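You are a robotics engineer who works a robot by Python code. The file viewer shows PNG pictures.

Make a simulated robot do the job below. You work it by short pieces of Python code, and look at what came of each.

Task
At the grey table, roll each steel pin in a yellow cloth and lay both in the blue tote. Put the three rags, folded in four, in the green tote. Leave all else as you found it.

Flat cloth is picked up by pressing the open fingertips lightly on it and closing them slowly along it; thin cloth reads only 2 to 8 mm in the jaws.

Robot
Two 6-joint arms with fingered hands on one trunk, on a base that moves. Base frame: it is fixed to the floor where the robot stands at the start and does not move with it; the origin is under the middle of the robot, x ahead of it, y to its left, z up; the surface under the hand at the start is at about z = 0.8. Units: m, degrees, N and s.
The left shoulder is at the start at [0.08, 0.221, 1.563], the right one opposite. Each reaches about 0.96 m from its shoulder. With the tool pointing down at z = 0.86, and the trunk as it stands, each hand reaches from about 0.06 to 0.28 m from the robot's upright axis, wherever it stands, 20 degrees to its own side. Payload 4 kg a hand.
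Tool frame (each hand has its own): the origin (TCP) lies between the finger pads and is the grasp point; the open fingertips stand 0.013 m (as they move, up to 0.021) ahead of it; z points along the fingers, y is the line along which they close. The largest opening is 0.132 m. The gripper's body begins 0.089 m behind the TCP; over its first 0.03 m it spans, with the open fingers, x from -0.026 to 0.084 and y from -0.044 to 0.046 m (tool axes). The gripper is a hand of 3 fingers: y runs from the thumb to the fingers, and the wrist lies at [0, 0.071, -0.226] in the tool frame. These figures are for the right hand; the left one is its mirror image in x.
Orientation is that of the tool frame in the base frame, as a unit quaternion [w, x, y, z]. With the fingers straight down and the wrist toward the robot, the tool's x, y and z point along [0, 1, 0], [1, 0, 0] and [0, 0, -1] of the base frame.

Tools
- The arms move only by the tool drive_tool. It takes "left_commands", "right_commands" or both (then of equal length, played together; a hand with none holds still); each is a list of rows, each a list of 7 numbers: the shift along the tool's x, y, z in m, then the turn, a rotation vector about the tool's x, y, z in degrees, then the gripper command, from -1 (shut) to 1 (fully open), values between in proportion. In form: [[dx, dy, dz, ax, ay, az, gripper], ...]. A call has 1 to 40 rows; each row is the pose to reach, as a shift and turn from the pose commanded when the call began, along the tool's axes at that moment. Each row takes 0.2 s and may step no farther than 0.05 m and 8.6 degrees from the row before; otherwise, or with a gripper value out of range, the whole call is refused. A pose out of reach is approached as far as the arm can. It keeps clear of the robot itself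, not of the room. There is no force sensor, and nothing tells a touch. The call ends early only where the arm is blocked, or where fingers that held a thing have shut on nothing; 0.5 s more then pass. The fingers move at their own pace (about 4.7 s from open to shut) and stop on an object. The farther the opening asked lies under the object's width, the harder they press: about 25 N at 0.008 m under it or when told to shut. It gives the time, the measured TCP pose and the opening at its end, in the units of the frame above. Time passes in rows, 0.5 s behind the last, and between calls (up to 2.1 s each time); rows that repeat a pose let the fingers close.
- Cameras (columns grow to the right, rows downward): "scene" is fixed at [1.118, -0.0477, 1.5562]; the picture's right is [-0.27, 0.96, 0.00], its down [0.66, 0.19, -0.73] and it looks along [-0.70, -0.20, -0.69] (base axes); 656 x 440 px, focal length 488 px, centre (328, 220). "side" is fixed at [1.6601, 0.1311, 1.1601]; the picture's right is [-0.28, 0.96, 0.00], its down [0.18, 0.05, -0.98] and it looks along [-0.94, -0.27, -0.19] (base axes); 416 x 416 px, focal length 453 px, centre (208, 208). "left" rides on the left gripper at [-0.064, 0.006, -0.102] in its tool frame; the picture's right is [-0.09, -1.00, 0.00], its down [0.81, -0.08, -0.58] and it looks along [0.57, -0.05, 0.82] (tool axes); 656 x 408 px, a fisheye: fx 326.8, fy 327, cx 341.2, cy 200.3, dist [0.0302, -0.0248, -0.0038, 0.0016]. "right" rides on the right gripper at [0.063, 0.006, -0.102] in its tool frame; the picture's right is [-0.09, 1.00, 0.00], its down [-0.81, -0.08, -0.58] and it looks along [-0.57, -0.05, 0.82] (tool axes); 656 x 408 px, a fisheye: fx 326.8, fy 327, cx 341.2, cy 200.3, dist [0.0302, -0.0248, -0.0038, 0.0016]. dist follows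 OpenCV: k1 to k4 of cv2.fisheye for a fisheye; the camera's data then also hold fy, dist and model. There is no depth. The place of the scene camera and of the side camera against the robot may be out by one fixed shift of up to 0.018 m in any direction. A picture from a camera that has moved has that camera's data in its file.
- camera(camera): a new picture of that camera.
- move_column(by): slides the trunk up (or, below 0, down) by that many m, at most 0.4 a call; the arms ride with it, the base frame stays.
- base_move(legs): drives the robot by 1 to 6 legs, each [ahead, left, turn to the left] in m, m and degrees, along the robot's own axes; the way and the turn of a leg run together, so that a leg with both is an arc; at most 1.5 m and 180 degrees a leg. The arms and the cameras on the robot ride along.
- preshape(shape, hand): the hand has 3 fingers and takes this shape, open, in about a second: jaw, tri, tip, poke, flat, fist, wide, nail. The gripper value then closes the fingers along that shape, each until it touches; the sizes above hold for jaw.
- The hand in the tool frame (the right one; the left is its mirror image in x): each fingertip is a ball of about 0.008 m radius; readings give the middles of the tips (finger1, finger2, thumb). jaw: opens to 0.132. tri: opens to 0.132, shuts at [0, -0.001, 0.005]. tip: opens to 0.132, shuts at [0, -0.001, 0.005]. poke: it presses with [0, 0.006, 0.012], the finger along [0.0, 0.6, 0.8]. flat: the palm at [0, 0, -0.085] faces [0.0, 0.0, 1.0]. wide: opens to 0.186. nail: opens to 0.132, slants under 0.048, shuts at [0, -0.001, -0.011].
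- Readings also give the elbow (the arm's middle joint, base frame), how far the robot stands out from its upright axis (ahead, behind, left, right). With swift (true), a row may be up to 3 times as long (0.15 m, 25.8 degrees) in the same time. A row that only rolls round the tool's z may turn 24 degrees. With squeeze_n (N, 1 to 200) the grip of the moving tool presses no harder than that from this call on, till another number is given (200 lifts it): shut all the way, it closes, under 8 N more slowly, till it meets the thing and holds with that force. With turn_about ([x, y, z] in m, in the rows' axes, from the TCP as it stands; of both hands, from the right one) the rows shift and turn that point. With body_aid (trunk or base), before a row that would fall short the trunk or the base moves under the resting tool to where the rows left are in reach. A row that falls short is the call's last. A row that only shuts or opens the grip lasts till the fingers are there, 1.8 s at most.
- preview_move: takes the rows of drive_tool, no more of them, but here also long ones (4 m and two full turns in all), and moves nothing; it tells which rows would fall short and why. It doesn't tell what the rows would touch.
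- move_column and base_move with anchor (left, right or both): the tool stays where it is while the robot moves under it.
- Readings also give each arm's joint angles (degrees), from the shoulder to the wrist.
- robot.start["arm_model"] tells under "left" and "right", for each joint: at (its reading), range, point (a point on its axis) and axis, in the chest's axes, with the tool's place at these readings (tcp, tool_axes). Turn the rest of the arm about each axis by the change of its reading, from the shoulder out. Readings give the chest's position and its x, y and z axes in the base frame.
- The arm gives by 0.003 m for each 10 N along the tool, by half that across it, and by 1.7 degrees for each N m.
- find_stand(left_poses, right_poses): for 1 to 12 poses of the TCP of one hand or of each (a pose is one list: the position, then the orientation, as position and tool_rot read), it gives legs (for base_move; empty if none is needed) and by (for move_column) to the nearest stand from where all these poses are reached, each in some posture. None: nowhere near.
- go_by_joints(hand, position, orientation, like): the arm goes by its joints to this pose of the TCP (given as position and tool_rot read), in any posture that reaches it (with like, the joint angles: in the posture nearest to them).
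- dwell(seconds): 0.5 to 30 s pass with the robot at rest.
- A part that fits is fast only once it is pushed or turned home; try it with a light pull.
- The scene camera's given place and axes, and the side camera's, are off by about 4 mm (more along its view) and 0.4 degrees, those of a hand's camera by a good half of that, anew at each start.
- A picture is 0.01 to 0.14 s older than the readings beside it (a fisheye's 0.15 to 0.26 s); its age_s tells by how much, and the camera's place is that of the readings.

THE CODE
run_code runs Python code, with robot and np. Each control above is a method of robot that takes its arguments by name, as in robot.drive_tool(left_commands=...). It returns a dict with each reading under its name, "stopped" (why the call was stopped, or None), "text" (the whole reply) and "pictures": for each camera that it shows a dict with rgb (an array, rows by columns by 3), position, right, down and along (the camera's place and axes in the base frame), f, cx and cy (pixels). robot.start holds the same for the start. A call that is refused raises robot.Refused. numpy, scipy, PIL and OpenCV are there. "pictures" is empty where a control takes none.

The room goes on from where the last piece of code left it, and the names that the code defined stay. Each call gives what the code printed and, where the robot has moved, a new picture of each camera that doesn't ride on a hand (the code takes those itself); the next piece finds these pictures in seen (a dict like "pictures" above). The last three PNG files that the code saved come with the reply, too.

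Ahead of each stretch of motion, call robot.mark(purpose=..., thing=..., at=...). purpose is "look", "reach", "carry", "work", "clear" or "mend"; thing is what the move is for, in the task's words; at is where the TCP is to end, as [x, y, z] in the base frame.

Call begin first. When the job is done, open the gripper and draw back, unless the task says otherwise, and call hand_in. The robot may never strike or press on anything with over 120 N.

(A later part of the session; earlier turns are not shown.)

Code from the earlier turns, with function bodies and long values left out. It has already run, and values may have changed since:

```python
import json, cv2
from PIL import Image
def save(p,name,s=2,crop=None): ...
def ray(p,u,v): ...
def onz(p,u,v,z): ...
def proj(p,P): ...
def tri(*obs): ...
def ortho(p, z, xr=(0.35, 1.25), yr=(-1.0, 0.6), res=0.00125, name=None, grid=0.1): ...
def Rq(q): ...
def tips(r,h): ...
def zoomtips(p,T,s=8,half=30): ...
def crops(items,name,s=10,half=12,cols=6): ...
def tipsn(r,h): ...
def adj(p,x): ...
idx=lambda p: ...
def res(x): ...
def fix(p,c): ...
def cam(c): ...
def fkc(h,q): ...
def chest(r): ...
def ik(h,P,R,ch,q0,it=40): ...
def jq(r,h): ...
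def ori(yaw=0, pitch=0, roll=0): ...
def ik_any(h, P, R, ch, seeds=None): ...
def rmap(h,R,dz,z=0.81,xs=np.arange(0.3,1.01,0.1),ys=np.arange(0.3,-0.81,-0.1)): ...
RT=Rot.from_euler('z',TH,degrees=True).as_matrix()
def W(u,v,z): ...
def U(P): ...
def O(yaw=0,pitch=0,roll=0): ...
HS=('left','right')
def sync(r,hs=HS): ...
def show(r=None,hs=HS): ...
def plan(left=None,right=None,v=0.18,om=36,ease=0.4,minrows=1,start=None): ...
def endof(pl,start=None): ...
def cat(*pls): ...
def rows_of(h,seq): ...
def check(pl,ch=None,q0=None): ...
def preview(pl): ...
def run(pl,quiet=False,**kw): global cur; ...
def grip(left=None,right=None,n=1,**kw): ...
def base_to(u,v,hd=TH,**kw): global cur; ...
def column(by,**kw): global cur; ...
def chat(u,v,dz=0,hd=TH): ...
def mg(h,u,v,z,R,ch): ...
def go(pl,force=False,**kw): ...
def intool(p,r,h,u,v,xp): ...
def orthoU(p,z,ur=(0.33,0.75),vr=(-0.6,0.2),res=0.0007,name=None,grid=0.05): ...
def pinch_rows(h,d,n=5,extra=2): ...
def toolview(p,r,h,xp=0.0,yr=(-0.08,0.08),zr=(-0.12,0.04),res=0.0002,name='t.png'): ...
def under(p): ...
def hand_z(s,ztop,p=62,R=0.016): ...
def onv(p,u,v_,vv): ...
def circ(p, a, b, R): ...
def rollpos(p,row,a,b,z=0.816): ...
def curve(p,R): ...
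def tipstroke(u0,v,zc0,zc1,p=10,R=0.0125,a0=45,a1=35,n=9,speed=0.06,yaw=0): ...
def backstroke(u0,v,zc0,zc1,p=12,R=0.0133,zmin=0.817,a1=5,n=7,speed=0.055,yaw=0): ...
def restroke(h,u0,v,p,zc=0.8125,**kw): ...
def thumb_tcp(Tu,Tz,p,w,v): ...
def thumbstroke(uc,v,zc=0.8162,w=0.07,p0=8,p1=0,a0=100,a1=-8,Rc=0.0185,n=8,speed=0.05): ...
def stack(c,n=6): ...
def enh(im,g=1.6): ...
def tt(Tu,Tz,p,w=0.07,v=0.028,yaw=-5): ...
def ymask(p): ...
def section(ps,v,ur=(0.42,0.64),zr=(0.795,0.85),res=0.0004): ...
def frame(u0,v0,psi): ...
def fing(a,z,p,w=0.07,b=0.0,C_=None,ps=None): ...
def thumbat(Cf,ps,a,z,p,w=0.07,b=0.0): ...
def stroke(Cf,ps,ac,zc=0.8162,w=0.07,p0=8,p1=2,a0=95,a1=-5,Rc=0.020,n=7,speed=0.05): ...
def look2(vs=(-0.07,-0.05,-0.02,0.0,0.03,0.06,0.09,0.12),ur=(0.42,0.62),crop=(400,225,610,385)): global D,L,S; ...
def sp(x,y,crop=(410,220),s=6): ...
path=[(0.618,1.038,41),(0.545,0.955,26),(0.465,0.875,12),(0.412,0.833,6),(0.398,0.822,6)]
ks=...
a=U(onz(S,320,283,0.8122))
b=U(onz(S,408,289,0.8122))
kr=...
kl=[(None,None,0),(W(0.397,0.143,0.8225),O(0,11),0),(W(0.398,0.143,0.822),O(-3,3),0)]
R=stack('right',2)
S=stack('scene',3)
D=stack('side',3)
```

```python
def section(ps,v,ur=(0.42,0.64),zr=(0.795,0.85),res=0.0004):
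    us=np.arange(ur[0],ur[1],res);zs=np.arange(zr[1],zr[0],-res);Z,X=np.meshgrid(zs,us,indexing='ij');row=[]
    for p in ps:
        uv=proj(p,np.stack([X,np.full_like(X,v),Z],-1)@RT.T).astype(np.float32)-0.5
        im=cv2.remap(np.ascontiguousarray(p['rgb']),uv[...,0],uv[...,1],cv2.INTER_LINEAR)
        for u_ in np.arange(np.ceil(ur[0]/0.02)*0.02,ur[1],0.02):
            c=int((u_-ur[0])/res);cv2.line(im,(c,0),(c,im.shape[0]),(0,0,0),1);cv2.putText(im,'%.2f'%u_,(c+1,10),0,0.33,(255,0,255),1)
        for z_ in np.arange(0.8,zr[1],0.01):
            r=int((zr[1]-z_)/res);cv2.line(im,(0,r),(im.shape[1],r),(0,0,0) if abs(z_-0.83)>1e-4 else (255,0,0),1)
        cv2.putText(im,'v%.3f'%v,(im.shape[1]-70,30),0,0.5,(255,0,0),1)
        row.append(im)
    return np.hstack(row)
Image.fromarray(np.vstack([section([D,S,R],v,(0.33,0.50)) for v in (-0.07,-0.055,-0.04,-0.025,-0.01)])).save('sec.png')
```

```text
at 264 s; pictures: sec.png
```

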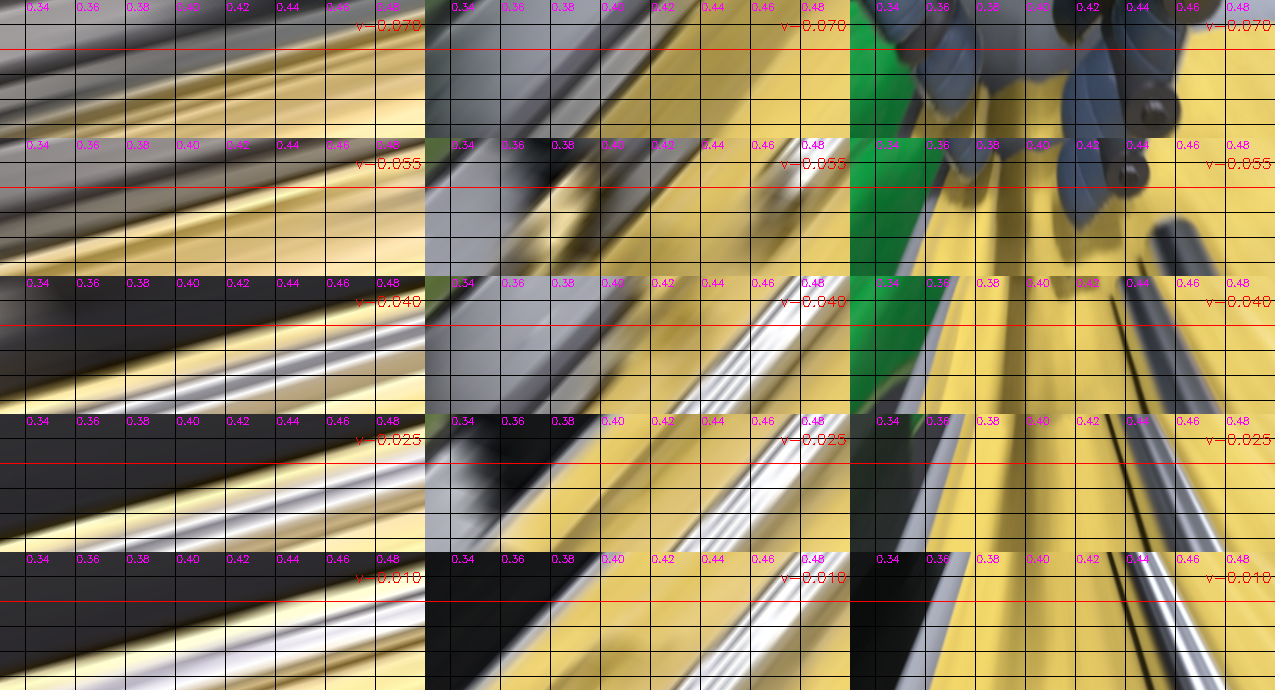

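```python
go(plan(right=[(W(0.3855,-0.058,0.8135),O(-3,0),0.028,0.06)]),quiet=True)
run({'right':pinch_rows('right',W(0.009,0,0),n=4,extra=1)},squeeze_n=20)
PS=-3;C=frame(0.4655,0.033,PS)
bl,br=0.1055,-0.0955
path=[(-0.058,0.836,2),(-0.036,0.854,4),(-0.010,0.858,4),(0.010,0.847,3),(0.022,0.832,2)]
ks={h:[(C(a,b,z),O(PS,p),0,0.08) for a,z,p in path] for h,b in (('left',bl),('right',br))}
robot.mark(purpose='work',thing='yellow cloth round steel pin',at=[float(x) for x in ks['left'][-1][0]])
go(plan(**ks))
L=cam('left');R=cam('right');S=stack('scene',3);D=stack('side',3)
save(np.hstack([L['rgb'],R['rgb']]),'l.png',1.3);save(S,'s.png',6,(400,215,600,385))
Image.fromarray(np.vstack([section([D,S,L if v>0.03 else R],v,(0.40,0.58)) for v in (-0.04,-0.02,0.0,0.035,0.07,0.09,0.11)])).save('sec.png')
```

```text
right 5 rows margins [15, 16, 18, 19, 20] q end [-48. -25.  92.  30. -95.  46.] maxdq 2
NOTE ["right joints allow a turn about the tool's z of: [90.0, -240.0]"]
NOTE ["right joints allow a turn about the tool's z of: [90.0, -230.0]"]
t 266.7 stopped None base [0.2517, 0.0708, 8.4] chest z 1.5617
  right uvz [ 0.3954 -0.0577  0.8163] err mm [0.9 0.3 2.8] deg [ 0.1 -0.1  0. ] w 0.0 tips [[0.0125, 0.0055, 0.0066], [-0.0116, 0.0068, 0.0063], [0.0, -0.0077, 0.0051]] q [-46.2, -24.0, 0.0, 92.3, 29.1, -96.2, 44.7]
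left 10 rows margins [16, 14, 11, 9, 8, 6, 5, 5, 6, 6] q end [ -28.  -17.   91.   16. -109.   25.] maxdq 4
right 10 rows margins [18, 17, 16, 14, 12, 10, 9, 8, 9, 9] q end [ -32.  -17.   91.   21. -106.   34.] maxdq 3
NOTE ["left joints allow a turn about the tool's z of: [200.0, -130.0]", "right joints allow a turn about the tool's z of: [120.0, -210.0]"]
t 269.2 stopped None base [0.2517, 0.0708, 8.4] chest z 1.5616
  left uvz [0.4928 0.1365 0.8321] err mm [-0.2 -0.7  0.1] deg [ 0.1 -0.2  0. ] w 0.0 tips [[-0.0118, 0.0033, 0.0062], [0.0121, 0.0036, 0.0063], [-0.0001, -0.0047, 0.0035]] q [-27.5, -17.2, 0.0, 91.0, 15.7, -108.3, 25.2]
  right uvz [ 0.4837 -0.0641  0.8321] err mm [ 1.2 -0.5  0.1] deg [-0. -0.  0.] w 0.0 tips [[0.012, 0.0032, 0.0063], [-0.0119, 0.0044, 0.0061], [0.0003, -0.0065, 0.0036]] q [-31.7, -16.9, 0.0, 90.7, 21.1, -105.6, 34.2]
at 269 s; pictures: scene, side, l.png, s.png, sec.png
```

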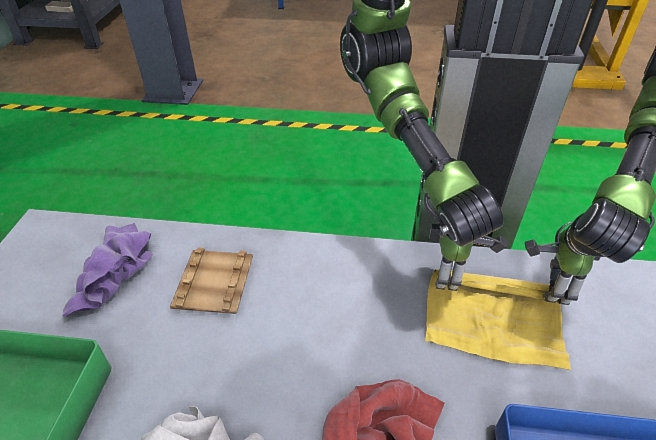

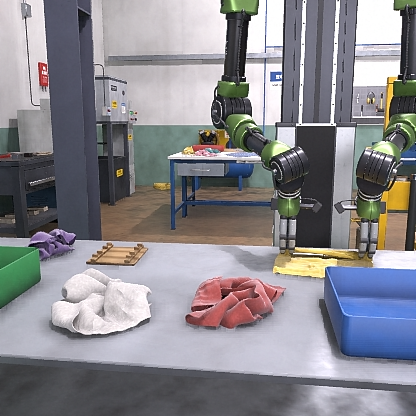

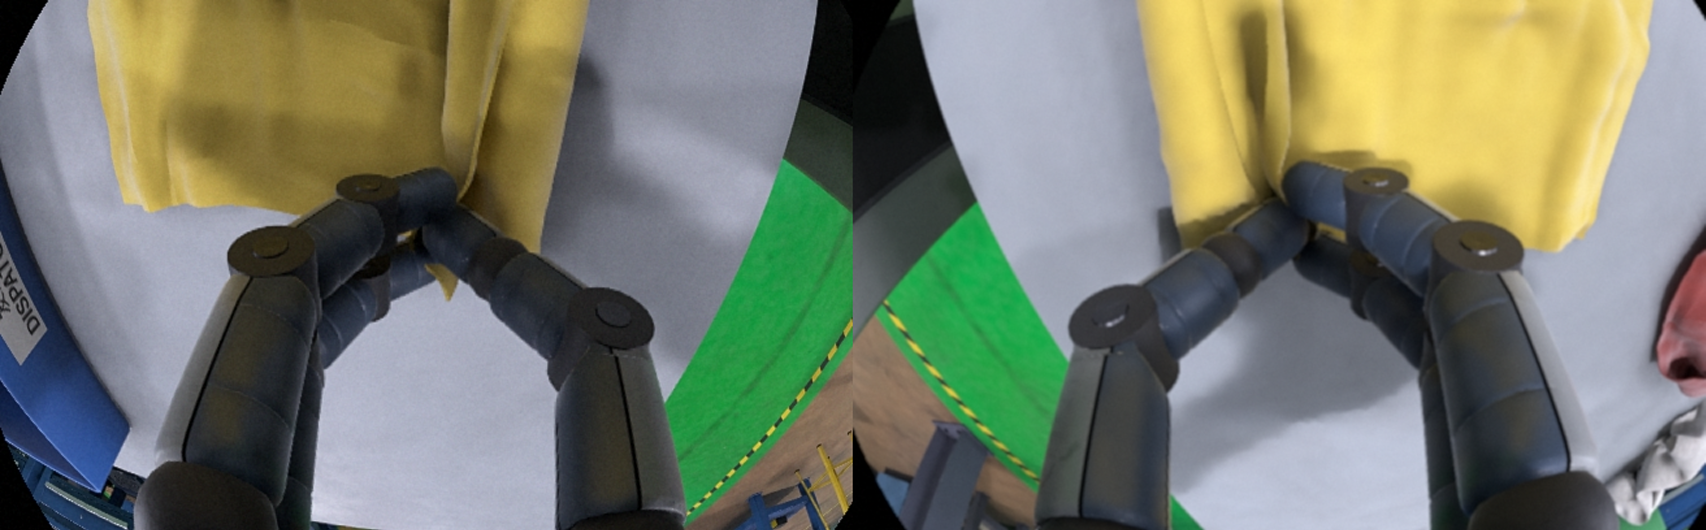

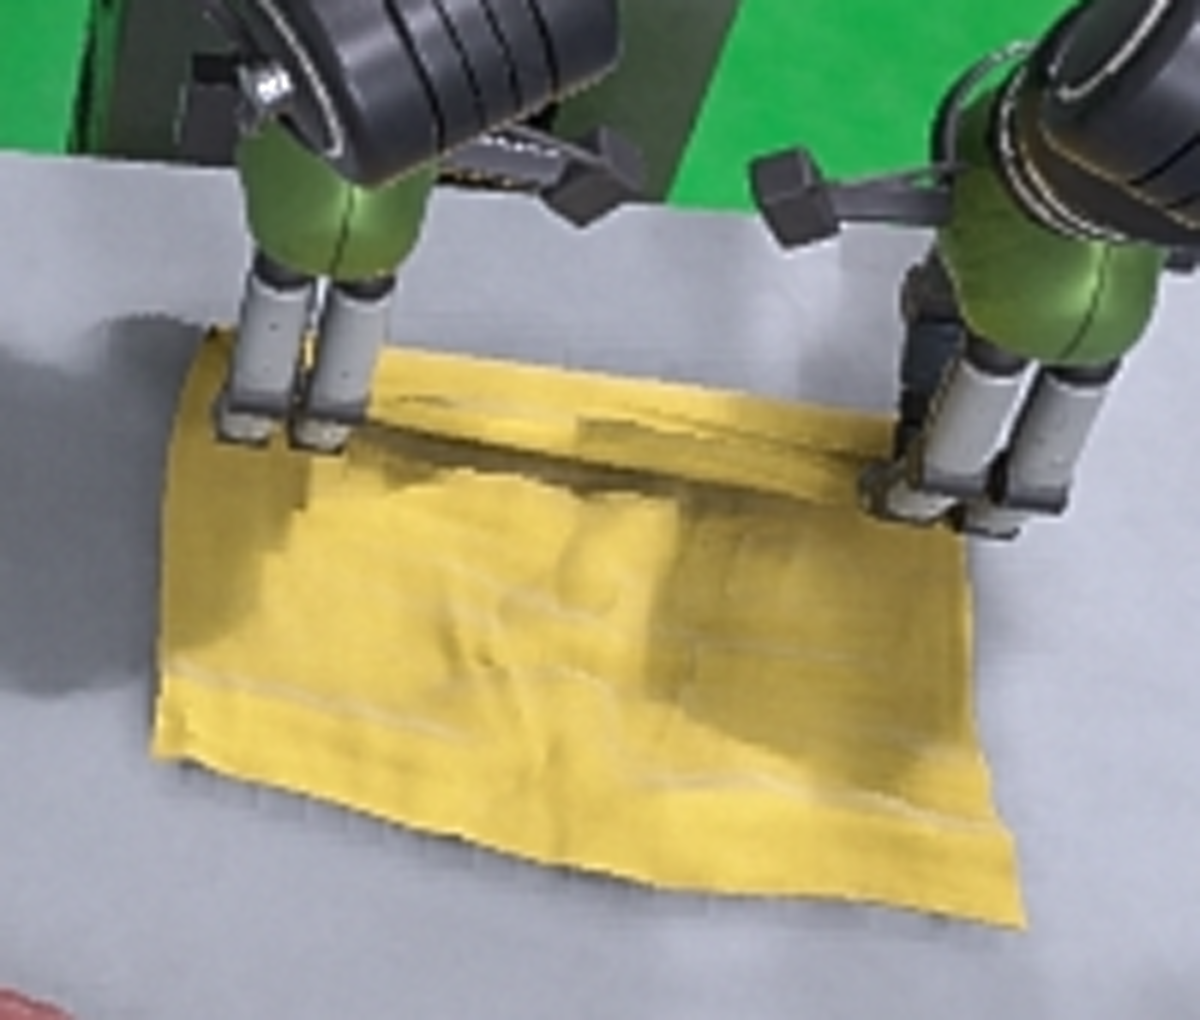

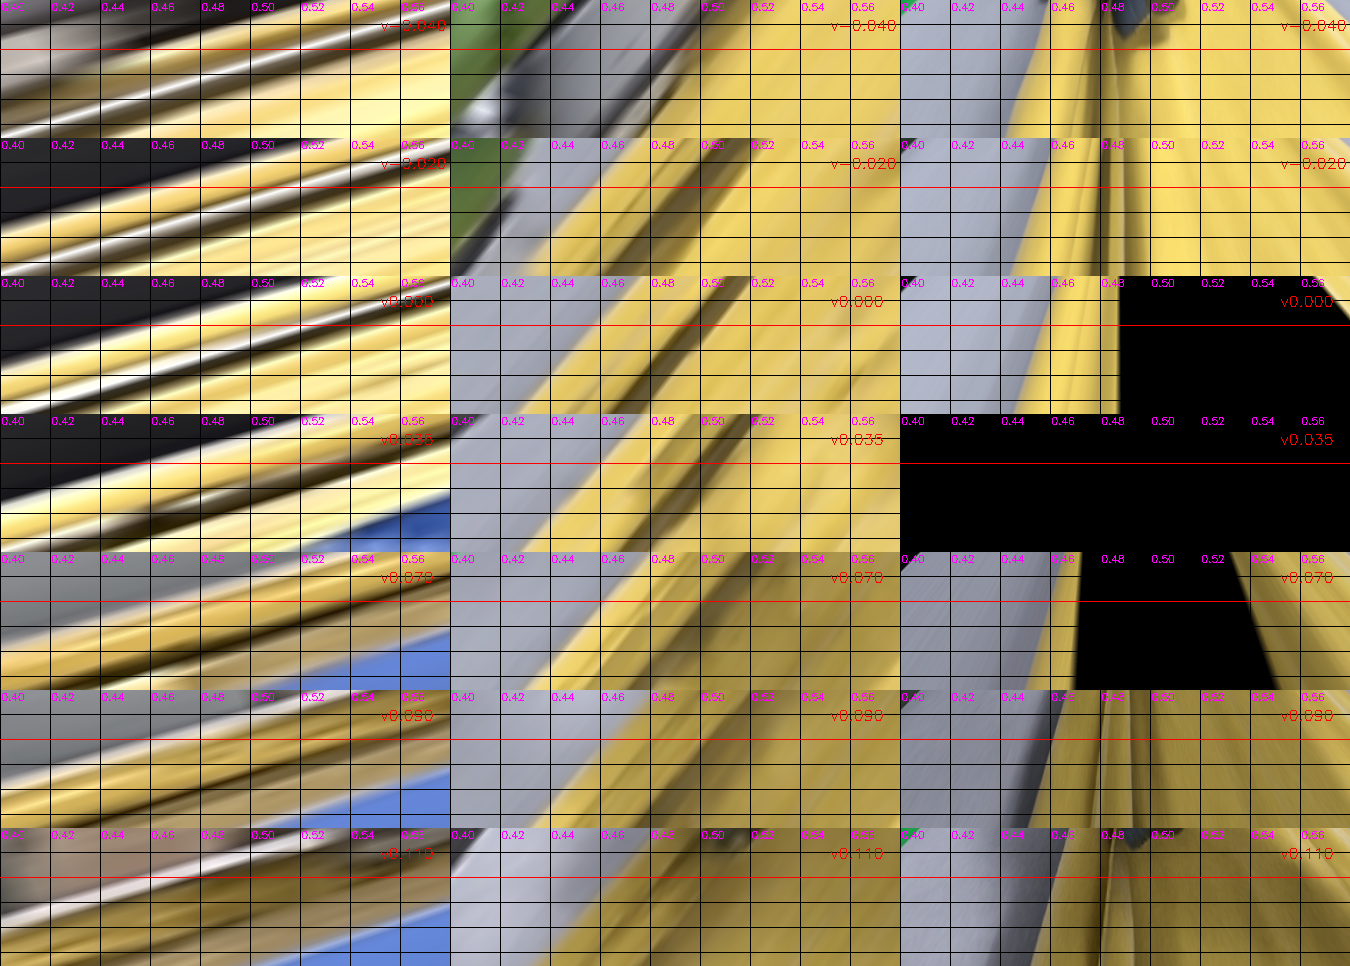

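```python
fr=U(onz(S,400+155/6,215+757/6,0.802));fl=U(onz(S,400+1027/6,215+930/6,0.802));print(fr,fl)
mid=(fr+fl)/2;PS2=-np.degrees(np.arctan2(fl[0]-fr[0],fl[1]-fr[1]));print(PS2,np.linalg.norm(fl-fr));E=frame(mid[0],mid[1],PS2)
robot.mark(purpose='work',thing='yellow cloth round steel pin',at=[float(x) for x in C(0.075,bl,0.82)])
ks={h:[(C(0.026,b,0.823),O(PS,1),0,0.05),(C(0.040,b,0.8215),O(PS,0),0.028,0.022),(C(0.078,b,0.8195),O(PS,0),0.028,0.06),(E(-0.045,be,0.834),O(PS2,3),0.028,0.1),(E(-0.020,be,0.830),O(PS2,2),0.028,0.08)] for h,b,be in (('left',bl,0.103),('right',br,-0.103))}
go(plan(**ks))
L=cam('left');R=cam('right');S=stack('scene',3);D=stack('side',3)
save(S,'s.png',6,(400,215,600,385))
a=orthoU(L,0.802,(0.44,0.68),(0.04,0.2),0.0003,grid=0.02);b=orthoU(R,0.802,(0.44,0.68),(-0.17,-0.01),0.0003,grid=0.02)
Image.fromarray(np.hstack([a[:800,:530],b[:800,:530]])).save('o1.png')
Image.fromarray(np.vstack([section([D,S,L if v>0.03 else R],v,(0.42,0.60)) for v in (-0.04,-0.02,0.0,0.035,0.07,0.09,0.11)])).save('sec.png')
```

```text
[ 0.60249149 -0.10077037  0.802     ] [0.63083704 0.14461024 0.802     ]
-6.589409570220624 0.24701238035357437
left 13 rows margins [6, 6, 6, 5, 5, 5, 4, 4, 4, 3, 3, 3, 3] q end [ -21.   -0.   75.   10. -111.   15.] maxdq 3
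right 13 rows margins [9, 9, 9, 8, 8, 7, 7, 6, 6, 6, 5, 5, 5] q end [ -20.   -4.   79.   17. -109.   26.] maxdq 3
NOTE ["left joints allow a turn about the tool's z of: [190.0, -150.0]", "right joints allow a turn about the tool's z of: [140.0, -200.0]"]
t 272.4 stopped None base [0.2517, 0.0708, 8.3] chest z 1.5616
  left uvz [0.6079 0.1258 0.8303] err mm [-0.7 -0.8  0.3] deg [-0.2 -0.3  0.1] w 0.0281 tips [[-0.0115, 0.022, 0.0045], [0.0121, 0.0223, 0.0052], [-0.0008, -0.0234, 0.0039]] q [-20.8, -0.7, 0.0, 75.4, 9.6, -111.1, 15.1]
  right uvz [ 0.5856 -0.0783  0.8297] err mm [ 0.6 -0.2 -0.3] deg [ 0.2 -0.1  0.1] w 0.0274 tips [[0.012, 0.0219, 0.005], [-0.0122, 0.0225, 0.0048], [0.0001, -0.0228, 0.0051]] q [-19.6, -4.4, 0.0, 79.1, 16.6, -109.0, 26.3]
at 272 s; pictures: scene, side, s.png, o1.png, sec.png
```

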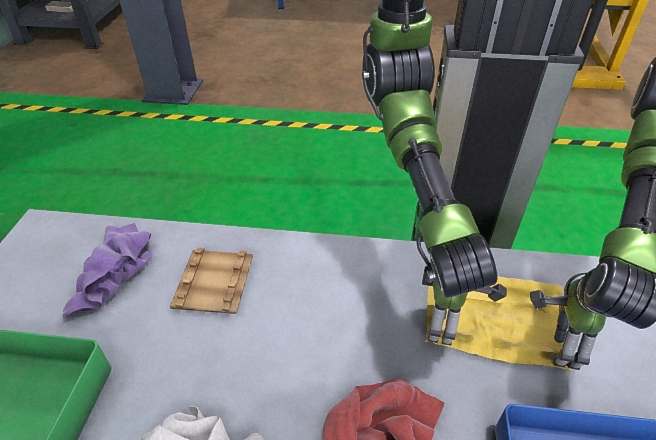

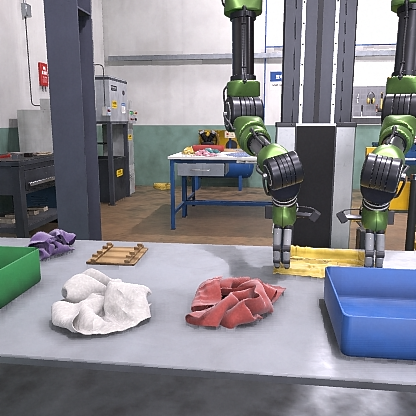

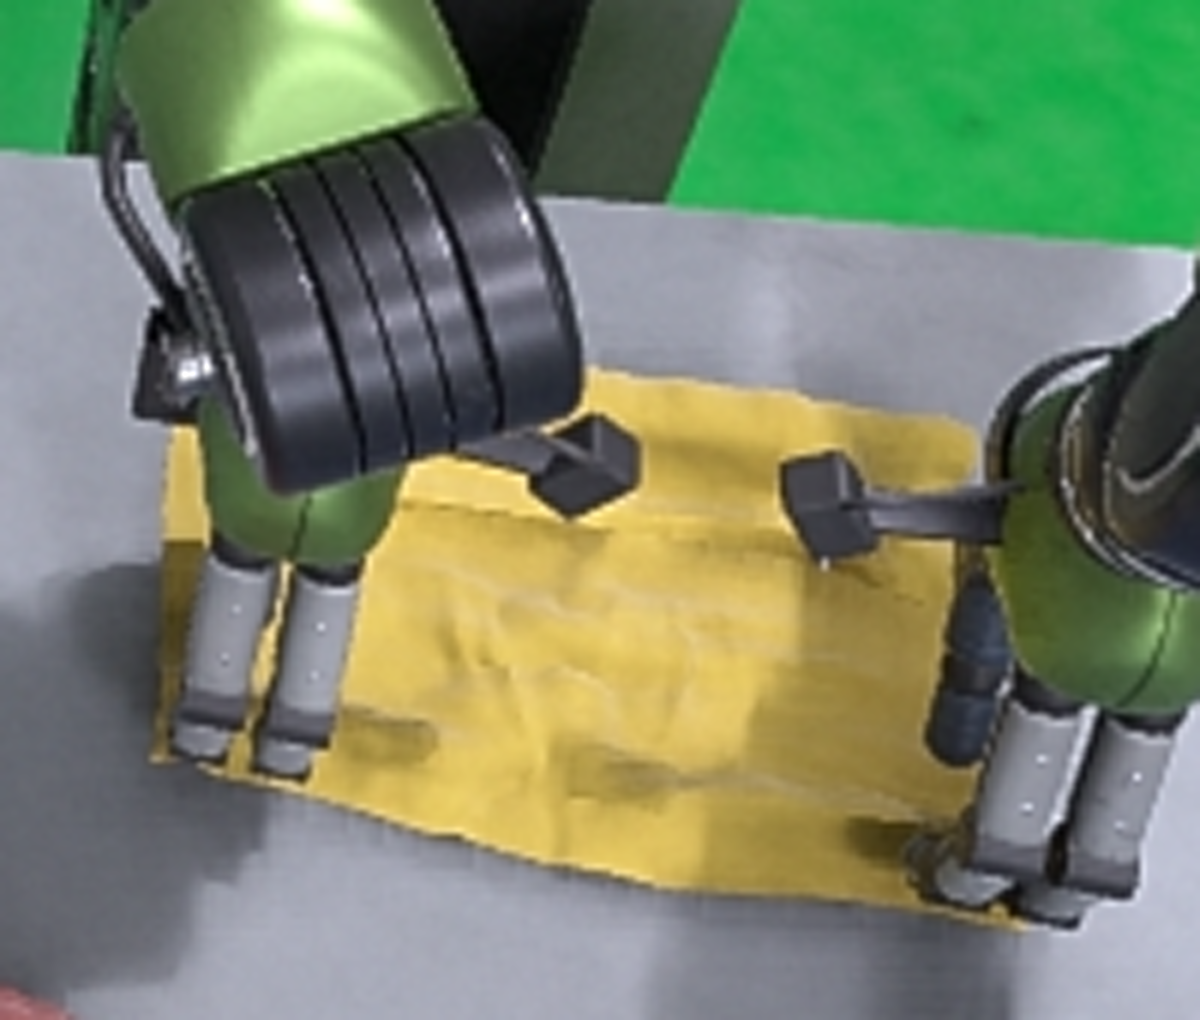

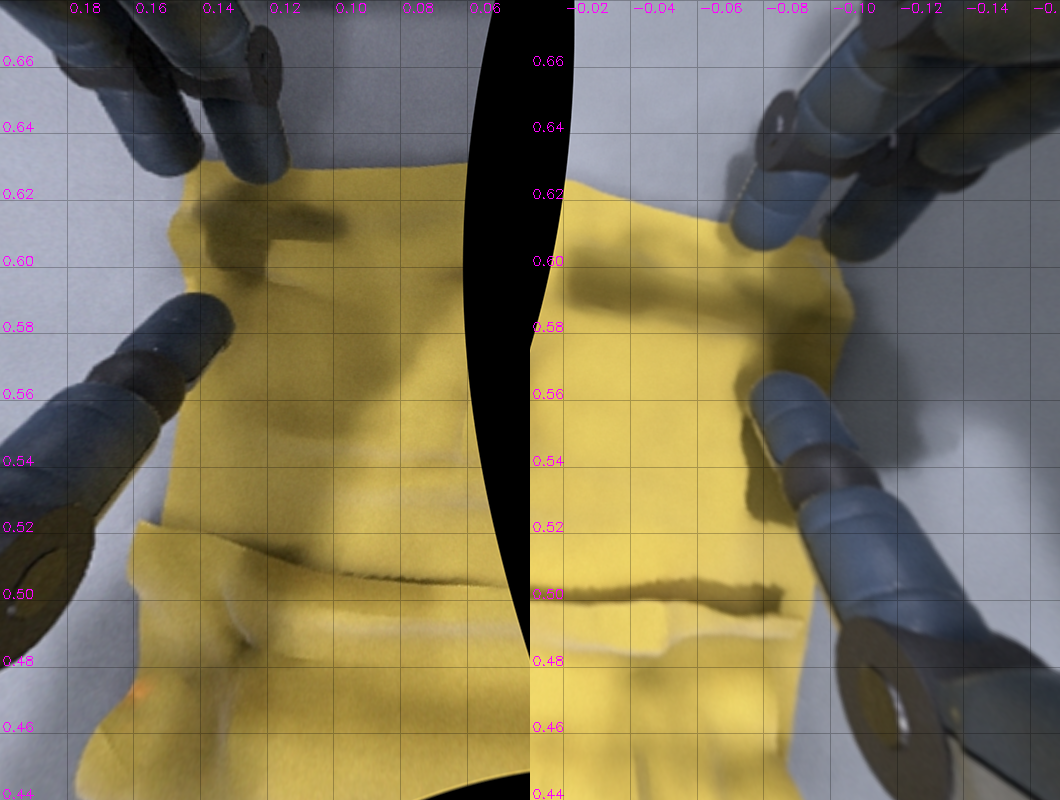

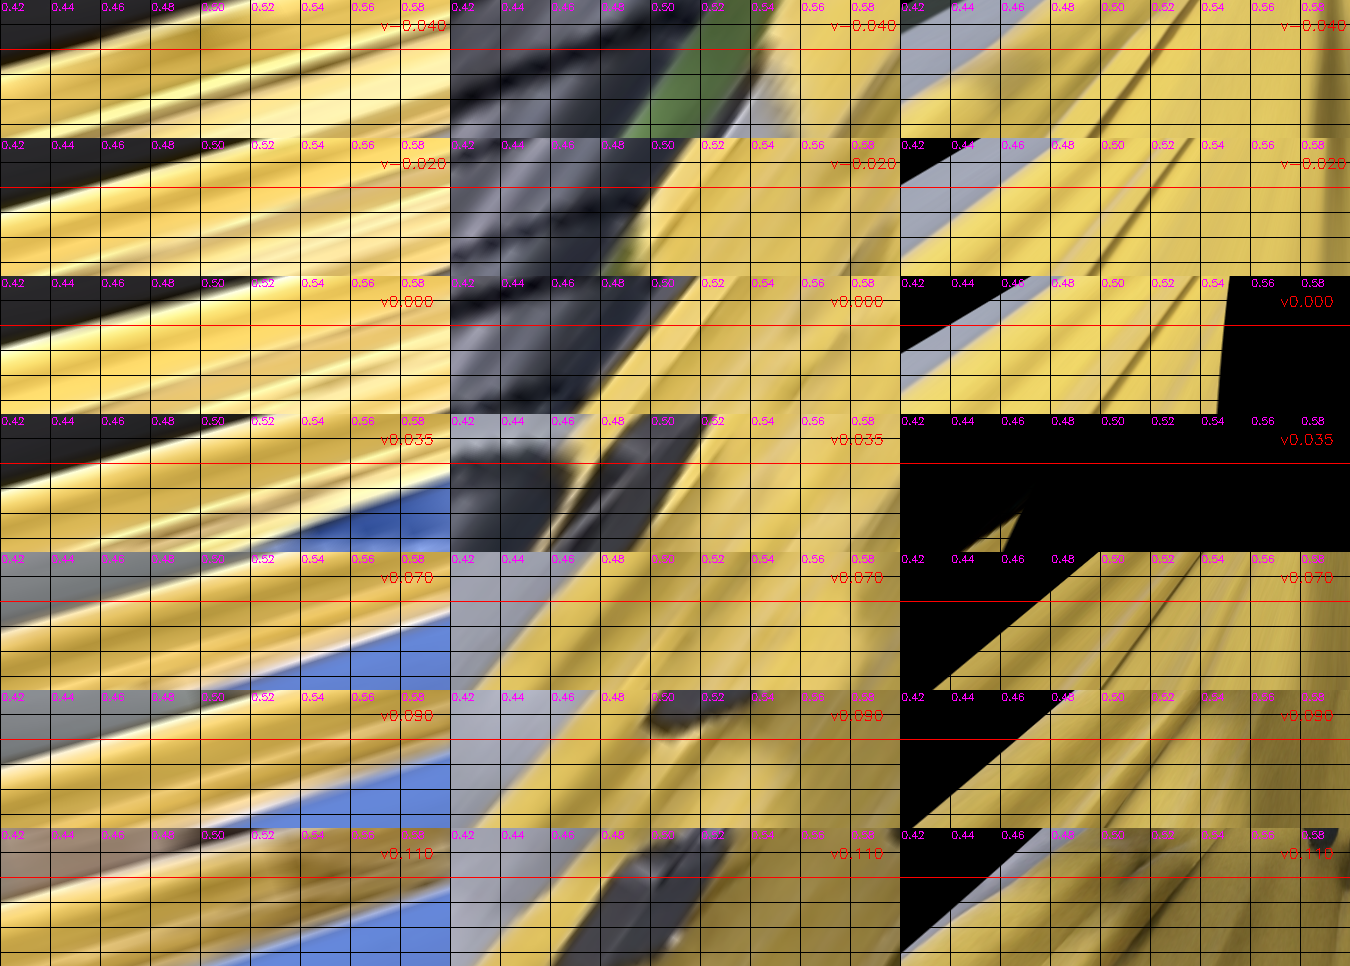

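```python
ax=E(1,0,0)-E(0,0,0)
robot.mark(purpose='reach',thing='yellow cloth far corners',at=[float(x) for x in E(-0.022,0.103,0.813)])
go(plan(left=[(E(-0.022,0.103,0.8132),O(PS2,0),0.028,0.05)],right=[(E(-0.020,-0.103,0.8135),O(PS2,0),0.028,0.05)]),quiet=True)
run({h:pinch_rows(h,-0.011*ax,n=4,extra=1) for h in HS},squeeze_n=20)
PS=-4;C=frame(0.468,0.031,PS)
path=[(0.100,0.846,7),(0.062,0.882,14),(0.018,0.893,15),(-0.020,0.882,13),(-0.043,0.858,10),(-0.052,0.838,8),(-0.054,0.824,5)]
ks={h:[(C(a,b,z),O(PS,p),0,0.10 if i<5 else 0.06) for i,(a,z,p) in enumerate(path)] for h,b in (('left',0.103),('right',-0.103))}
robot.mark(purpose='work',thing='yellow cloth round steel pin',at=[float(x) for x in ks['left'][-1][0]])
go(plan(**ks))
L=cam('left');R=cam('right');S=stack('scene',3);D=stack('side',3)
save(np.hstack([L['rgb'],R['rgb']]),'l.png',1.3);save(S,'s.png',6,(400,215,600,385))
Image.fromarray(np.vstack([section([D,S,L if v>0.03 else R],v,(0.38,0.54)) for v in (-0.04,-0.02,0.0,0.035,0.07,0.09,0.11)])).save('sec.png')
```

```text
left 4 rows margins [3, 4, 5, 5] q end [ -21.    2.   69.   10. -110.   15.] maxdq 2
right 4 rows margins [5, 6, 7, 7] q end [ -19.   -2.   73.   17. -108.   25.] maxdq 2
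NOTE ["left joints allow a turn about the tool's z of: [190.0, -160.0]", "right joints allow a turn about the tool's z of: [140.0, -200.0]"]
NOTE ["left joints allow a turn about the tool's z of: [190.0, -150.0]", "right joints allow a turn about the tool's z of: [140.0, -200.0]"]
t 275.5 stopped None base [0.2517, 0.0708, 8.3] chest z 1.5618
  left uvz [0.5969 0.1267 0.8164] err mm [ 1.2 -1.4  3.2] deg [ 0.  -0.3  0.1] w 0.0 tips [[-0.0118, 0.0064, 0.0055], [0.0127, 0.0069, 0.006], [0.0005, -0.0069, 0.0042]] q [-21.0, 0.1, 0.0, 71.4, 10.0, -110.0, 15.1]
  right uvz [ 0.5757 -0.0762  0.8163] err mm [1.7 0.7 2.8] deg [0.4 0.  0.1] w 0.0 tips [[0.0119, 0.0073, 0.0068], [-0.0109, 0.0067, 0.006], [0.0, -0.0079, 0.0066]] q [-19.8, -3.5, 0.0, 75.2, 17.5, -107.9, 25.8]
left 16 rows margins [4, 4, 5, 5, 6, 8, 8, 10, 11, 13, 14, 16, 16, 17, 16, 16] q end [-40. -26.  96.  20. -99.  35.] maxdq 8
right 16 rows margins [7, 6, 7, 7, 8, 10, 11, 13, 15, 17, 19, 20, 21, 22, 21, 21] q end [-46. -27.  97.  26. -94.  45.] maxdq 7
NOTE ["left joints allow a turn about the tool's z of: [220.0, -110.0]", "right joints allow a turn about the tool's z of: [90.0, -240.0]"]
t 279.9 stopped None base [0.2517, 0.0708, 8.4] chest z 1.5616
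  left uvz [0.4214 0.1373 0.8248] err mm [ 0.  -0.3  0.8] deg [-0.2 -0.3  0.1] w 0.0 tips [[-0.0122, 0.0048, 0.0047], [0.0118, 0.0054, 0.0053], [0.0005, -0.0082, 0.003]] q [-40.1, -26.8, 0.0, 96.6, 20.1, -98.3, 34.3]
  right uvz [ 0.4077 -0.068   0.8239] err mm [ 0.8  0.  -0.1] deg [ 0.1  0.2 -0.1] w 0.0 tips [[0.0123, 0.0058, 0.0058], [-0.0116, 0.0062, 0.0053], [0.0002, -0.006, 0.0043]] q [-45.6, -26.6, 0.0, 96.2, 26.0, -93.9, 45.4]
at 280 s; pictures: scene, side, l.png, s.png, sec.png
```

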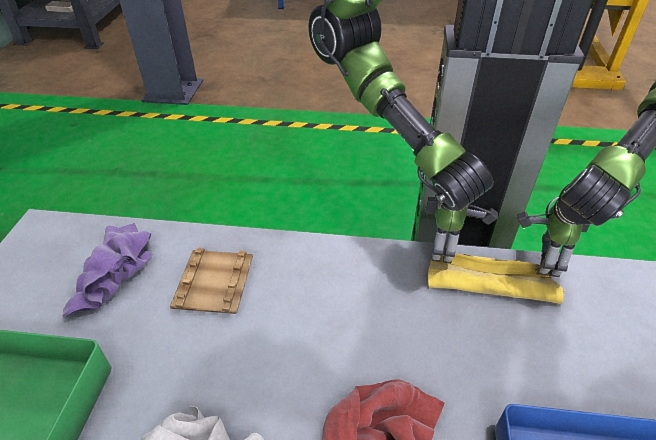

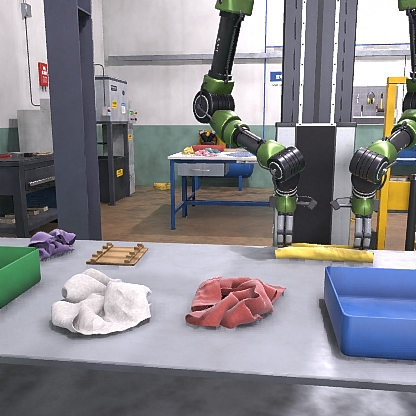

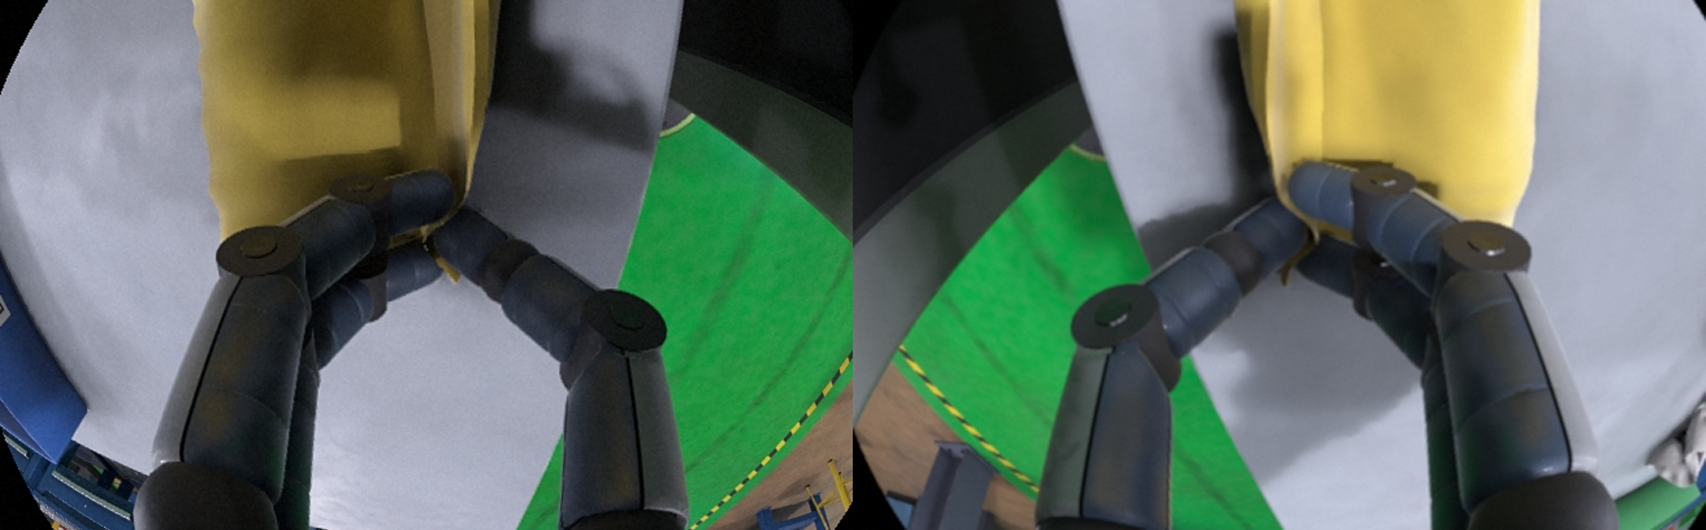

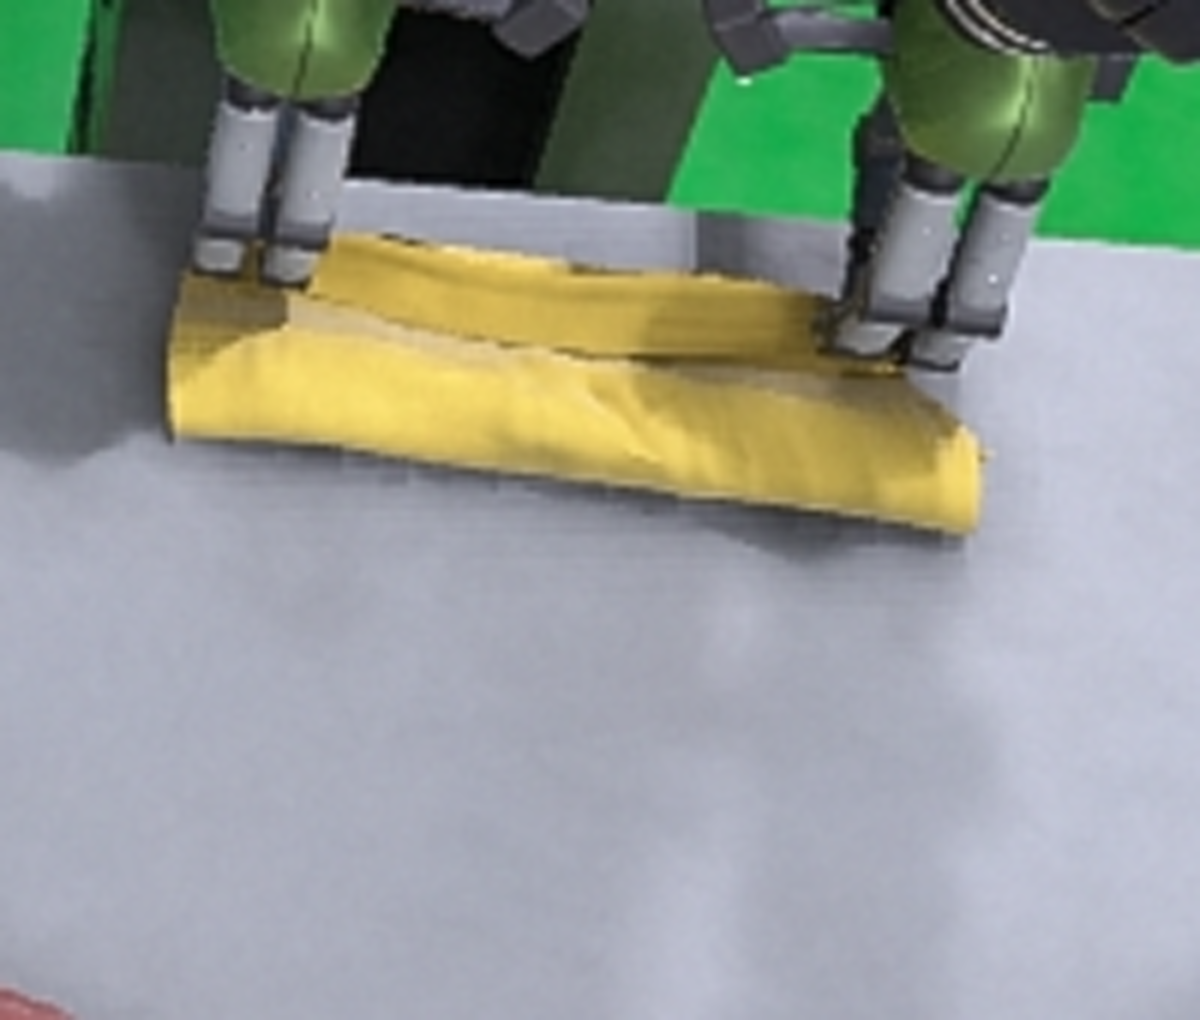

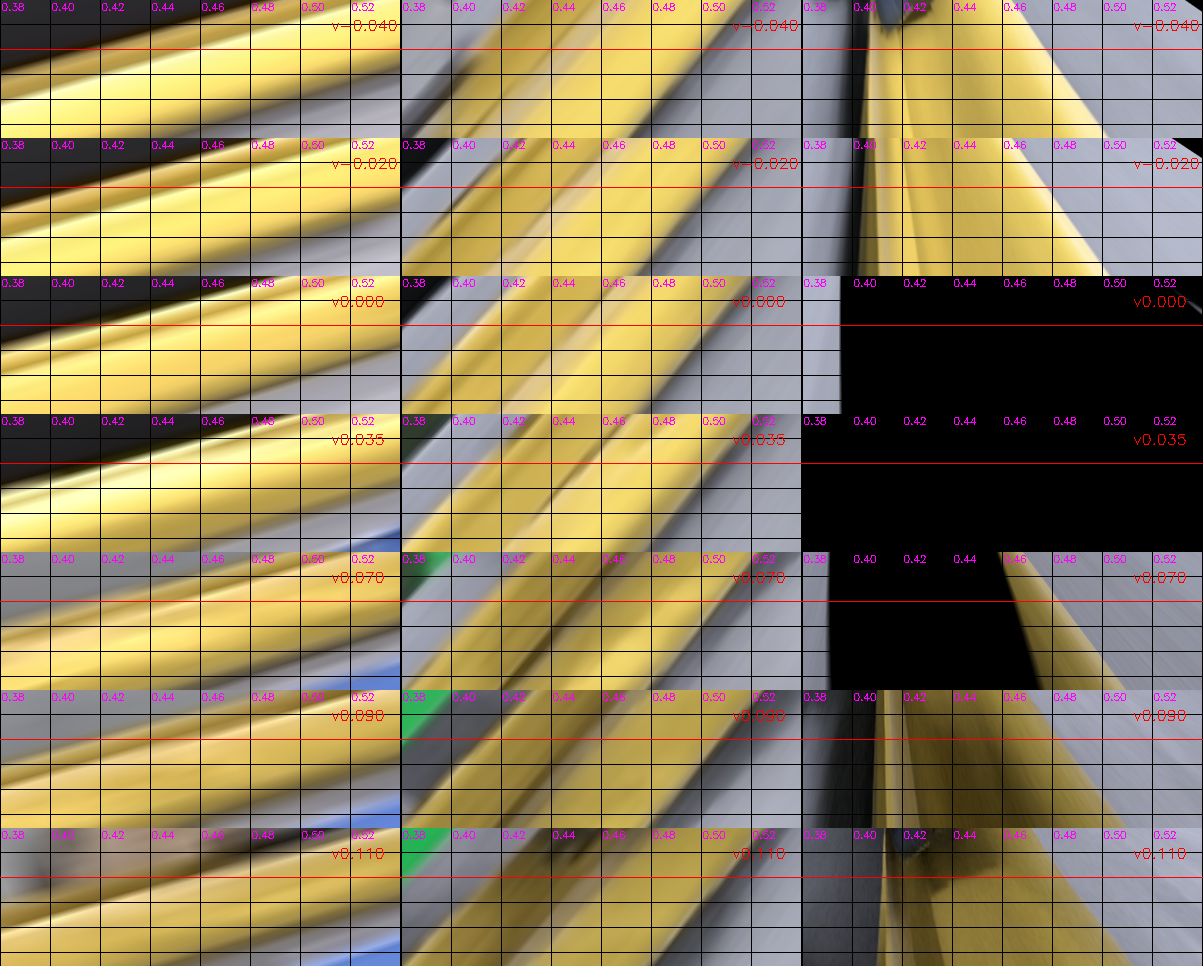

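```python
robot.mark(purpose='clear',thing='yellow cloth',at=[float(x) for x in C(-0.11,0.103,0.85)])
ks={h:[(C(-0.056,b,0.8205),O(PS,2),0,0.04),(C(-0.072,b,0.8195),O(PS,0),0.028,0.022),(C(-0.115,b,0.8195),O(PS,0),0.028,0.06),(C(-0.116,b,0.86),O(PS,3),0.028,0.12),(C(-0.06,b2,0.888),O(PS,9),0.042,0.14),(C(-0.004,b2,0.890),O(PS,11),0.042,0.14)] for h,b,b2 in (('left',0.103,0.106),('right',-0.103,-0.106))}
go(plan(**ks),quiet=True)
robot.mark(purpose='reach',thing='rolled steel pin',at=[float(x) for x in C(0,0.106,0.819)])
column(-0.04)
L=cam('left');R=cam('right');S=stack('scene',3);D=stack('side',3)
save(np.hstack([L['rgb'],R['rgb']]),'l.png',1.3);save(S,'s.png',6,(400,215,600,385))
a=orthoU(L,0.82,(0.36,0.54),(0.04,0.2),0.0003,grid=0.02);b=orthoU(R,0.82,(0.36,0.54),(-0.15,0.01),0.0003,grid=0.02)
Image.fromarray(np.hstack([a[:600,:530],b[:600,:530]])).save('o1.png')
```

```text
left 16 rows margins [14, 13, 13, 13, 13, 14, 16, 18, 19, 18, 17, 14, 12, 9, 8, 8] q end [ -35.  -27.  109.   15. -107.   33.] maxdq 6
right 16 rows margins [19, 18, 18, 18, 18, 19, 22, 24, 26, 25, 24, 20, 17, 14, 12, 12] q end [ -39.  -28.  110.   20. -103.   43.] maxdq 7
NOTE ["left joints allow a turn about the tool's z of: [210.0, -120.0]", "right joints allow a turn about the tool's z of: [100.0, -40.0]"]
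t 284.6 stopped None base [0.2517, 0.0708, 8.3] chest z 1.5222
  left uvz [0.4716 0.1369 0.8509] err mm [0. 0. 0.] deg [0. 0. 0.] w 0.0414 tips [[-0.0127, 0.0294, 0.0068], [0.0121, 0.0293, 0.006], [0.0008, -0.0299, 0.004]] q [-34.6, -27.6, 0.0, 109.4, 15.2, -106.5, 32.1]
  right uvz [ 0.4574 -0.0751  0.8508] err mm [0. 0. 0.] deg [0. 0. 0.] w 0.0414 tips [[0.0126, 0.029, 0.0046], [-0.0121, 0.0287, 0.0053], [0.0003, -0.0302, 0.0038]] q [-39.0, -28.2, 0.0, 109.7, 19.8, -102.9, 43.4]
at 285 s; pictures: scene, side, l.png, s.png, o1.png
```

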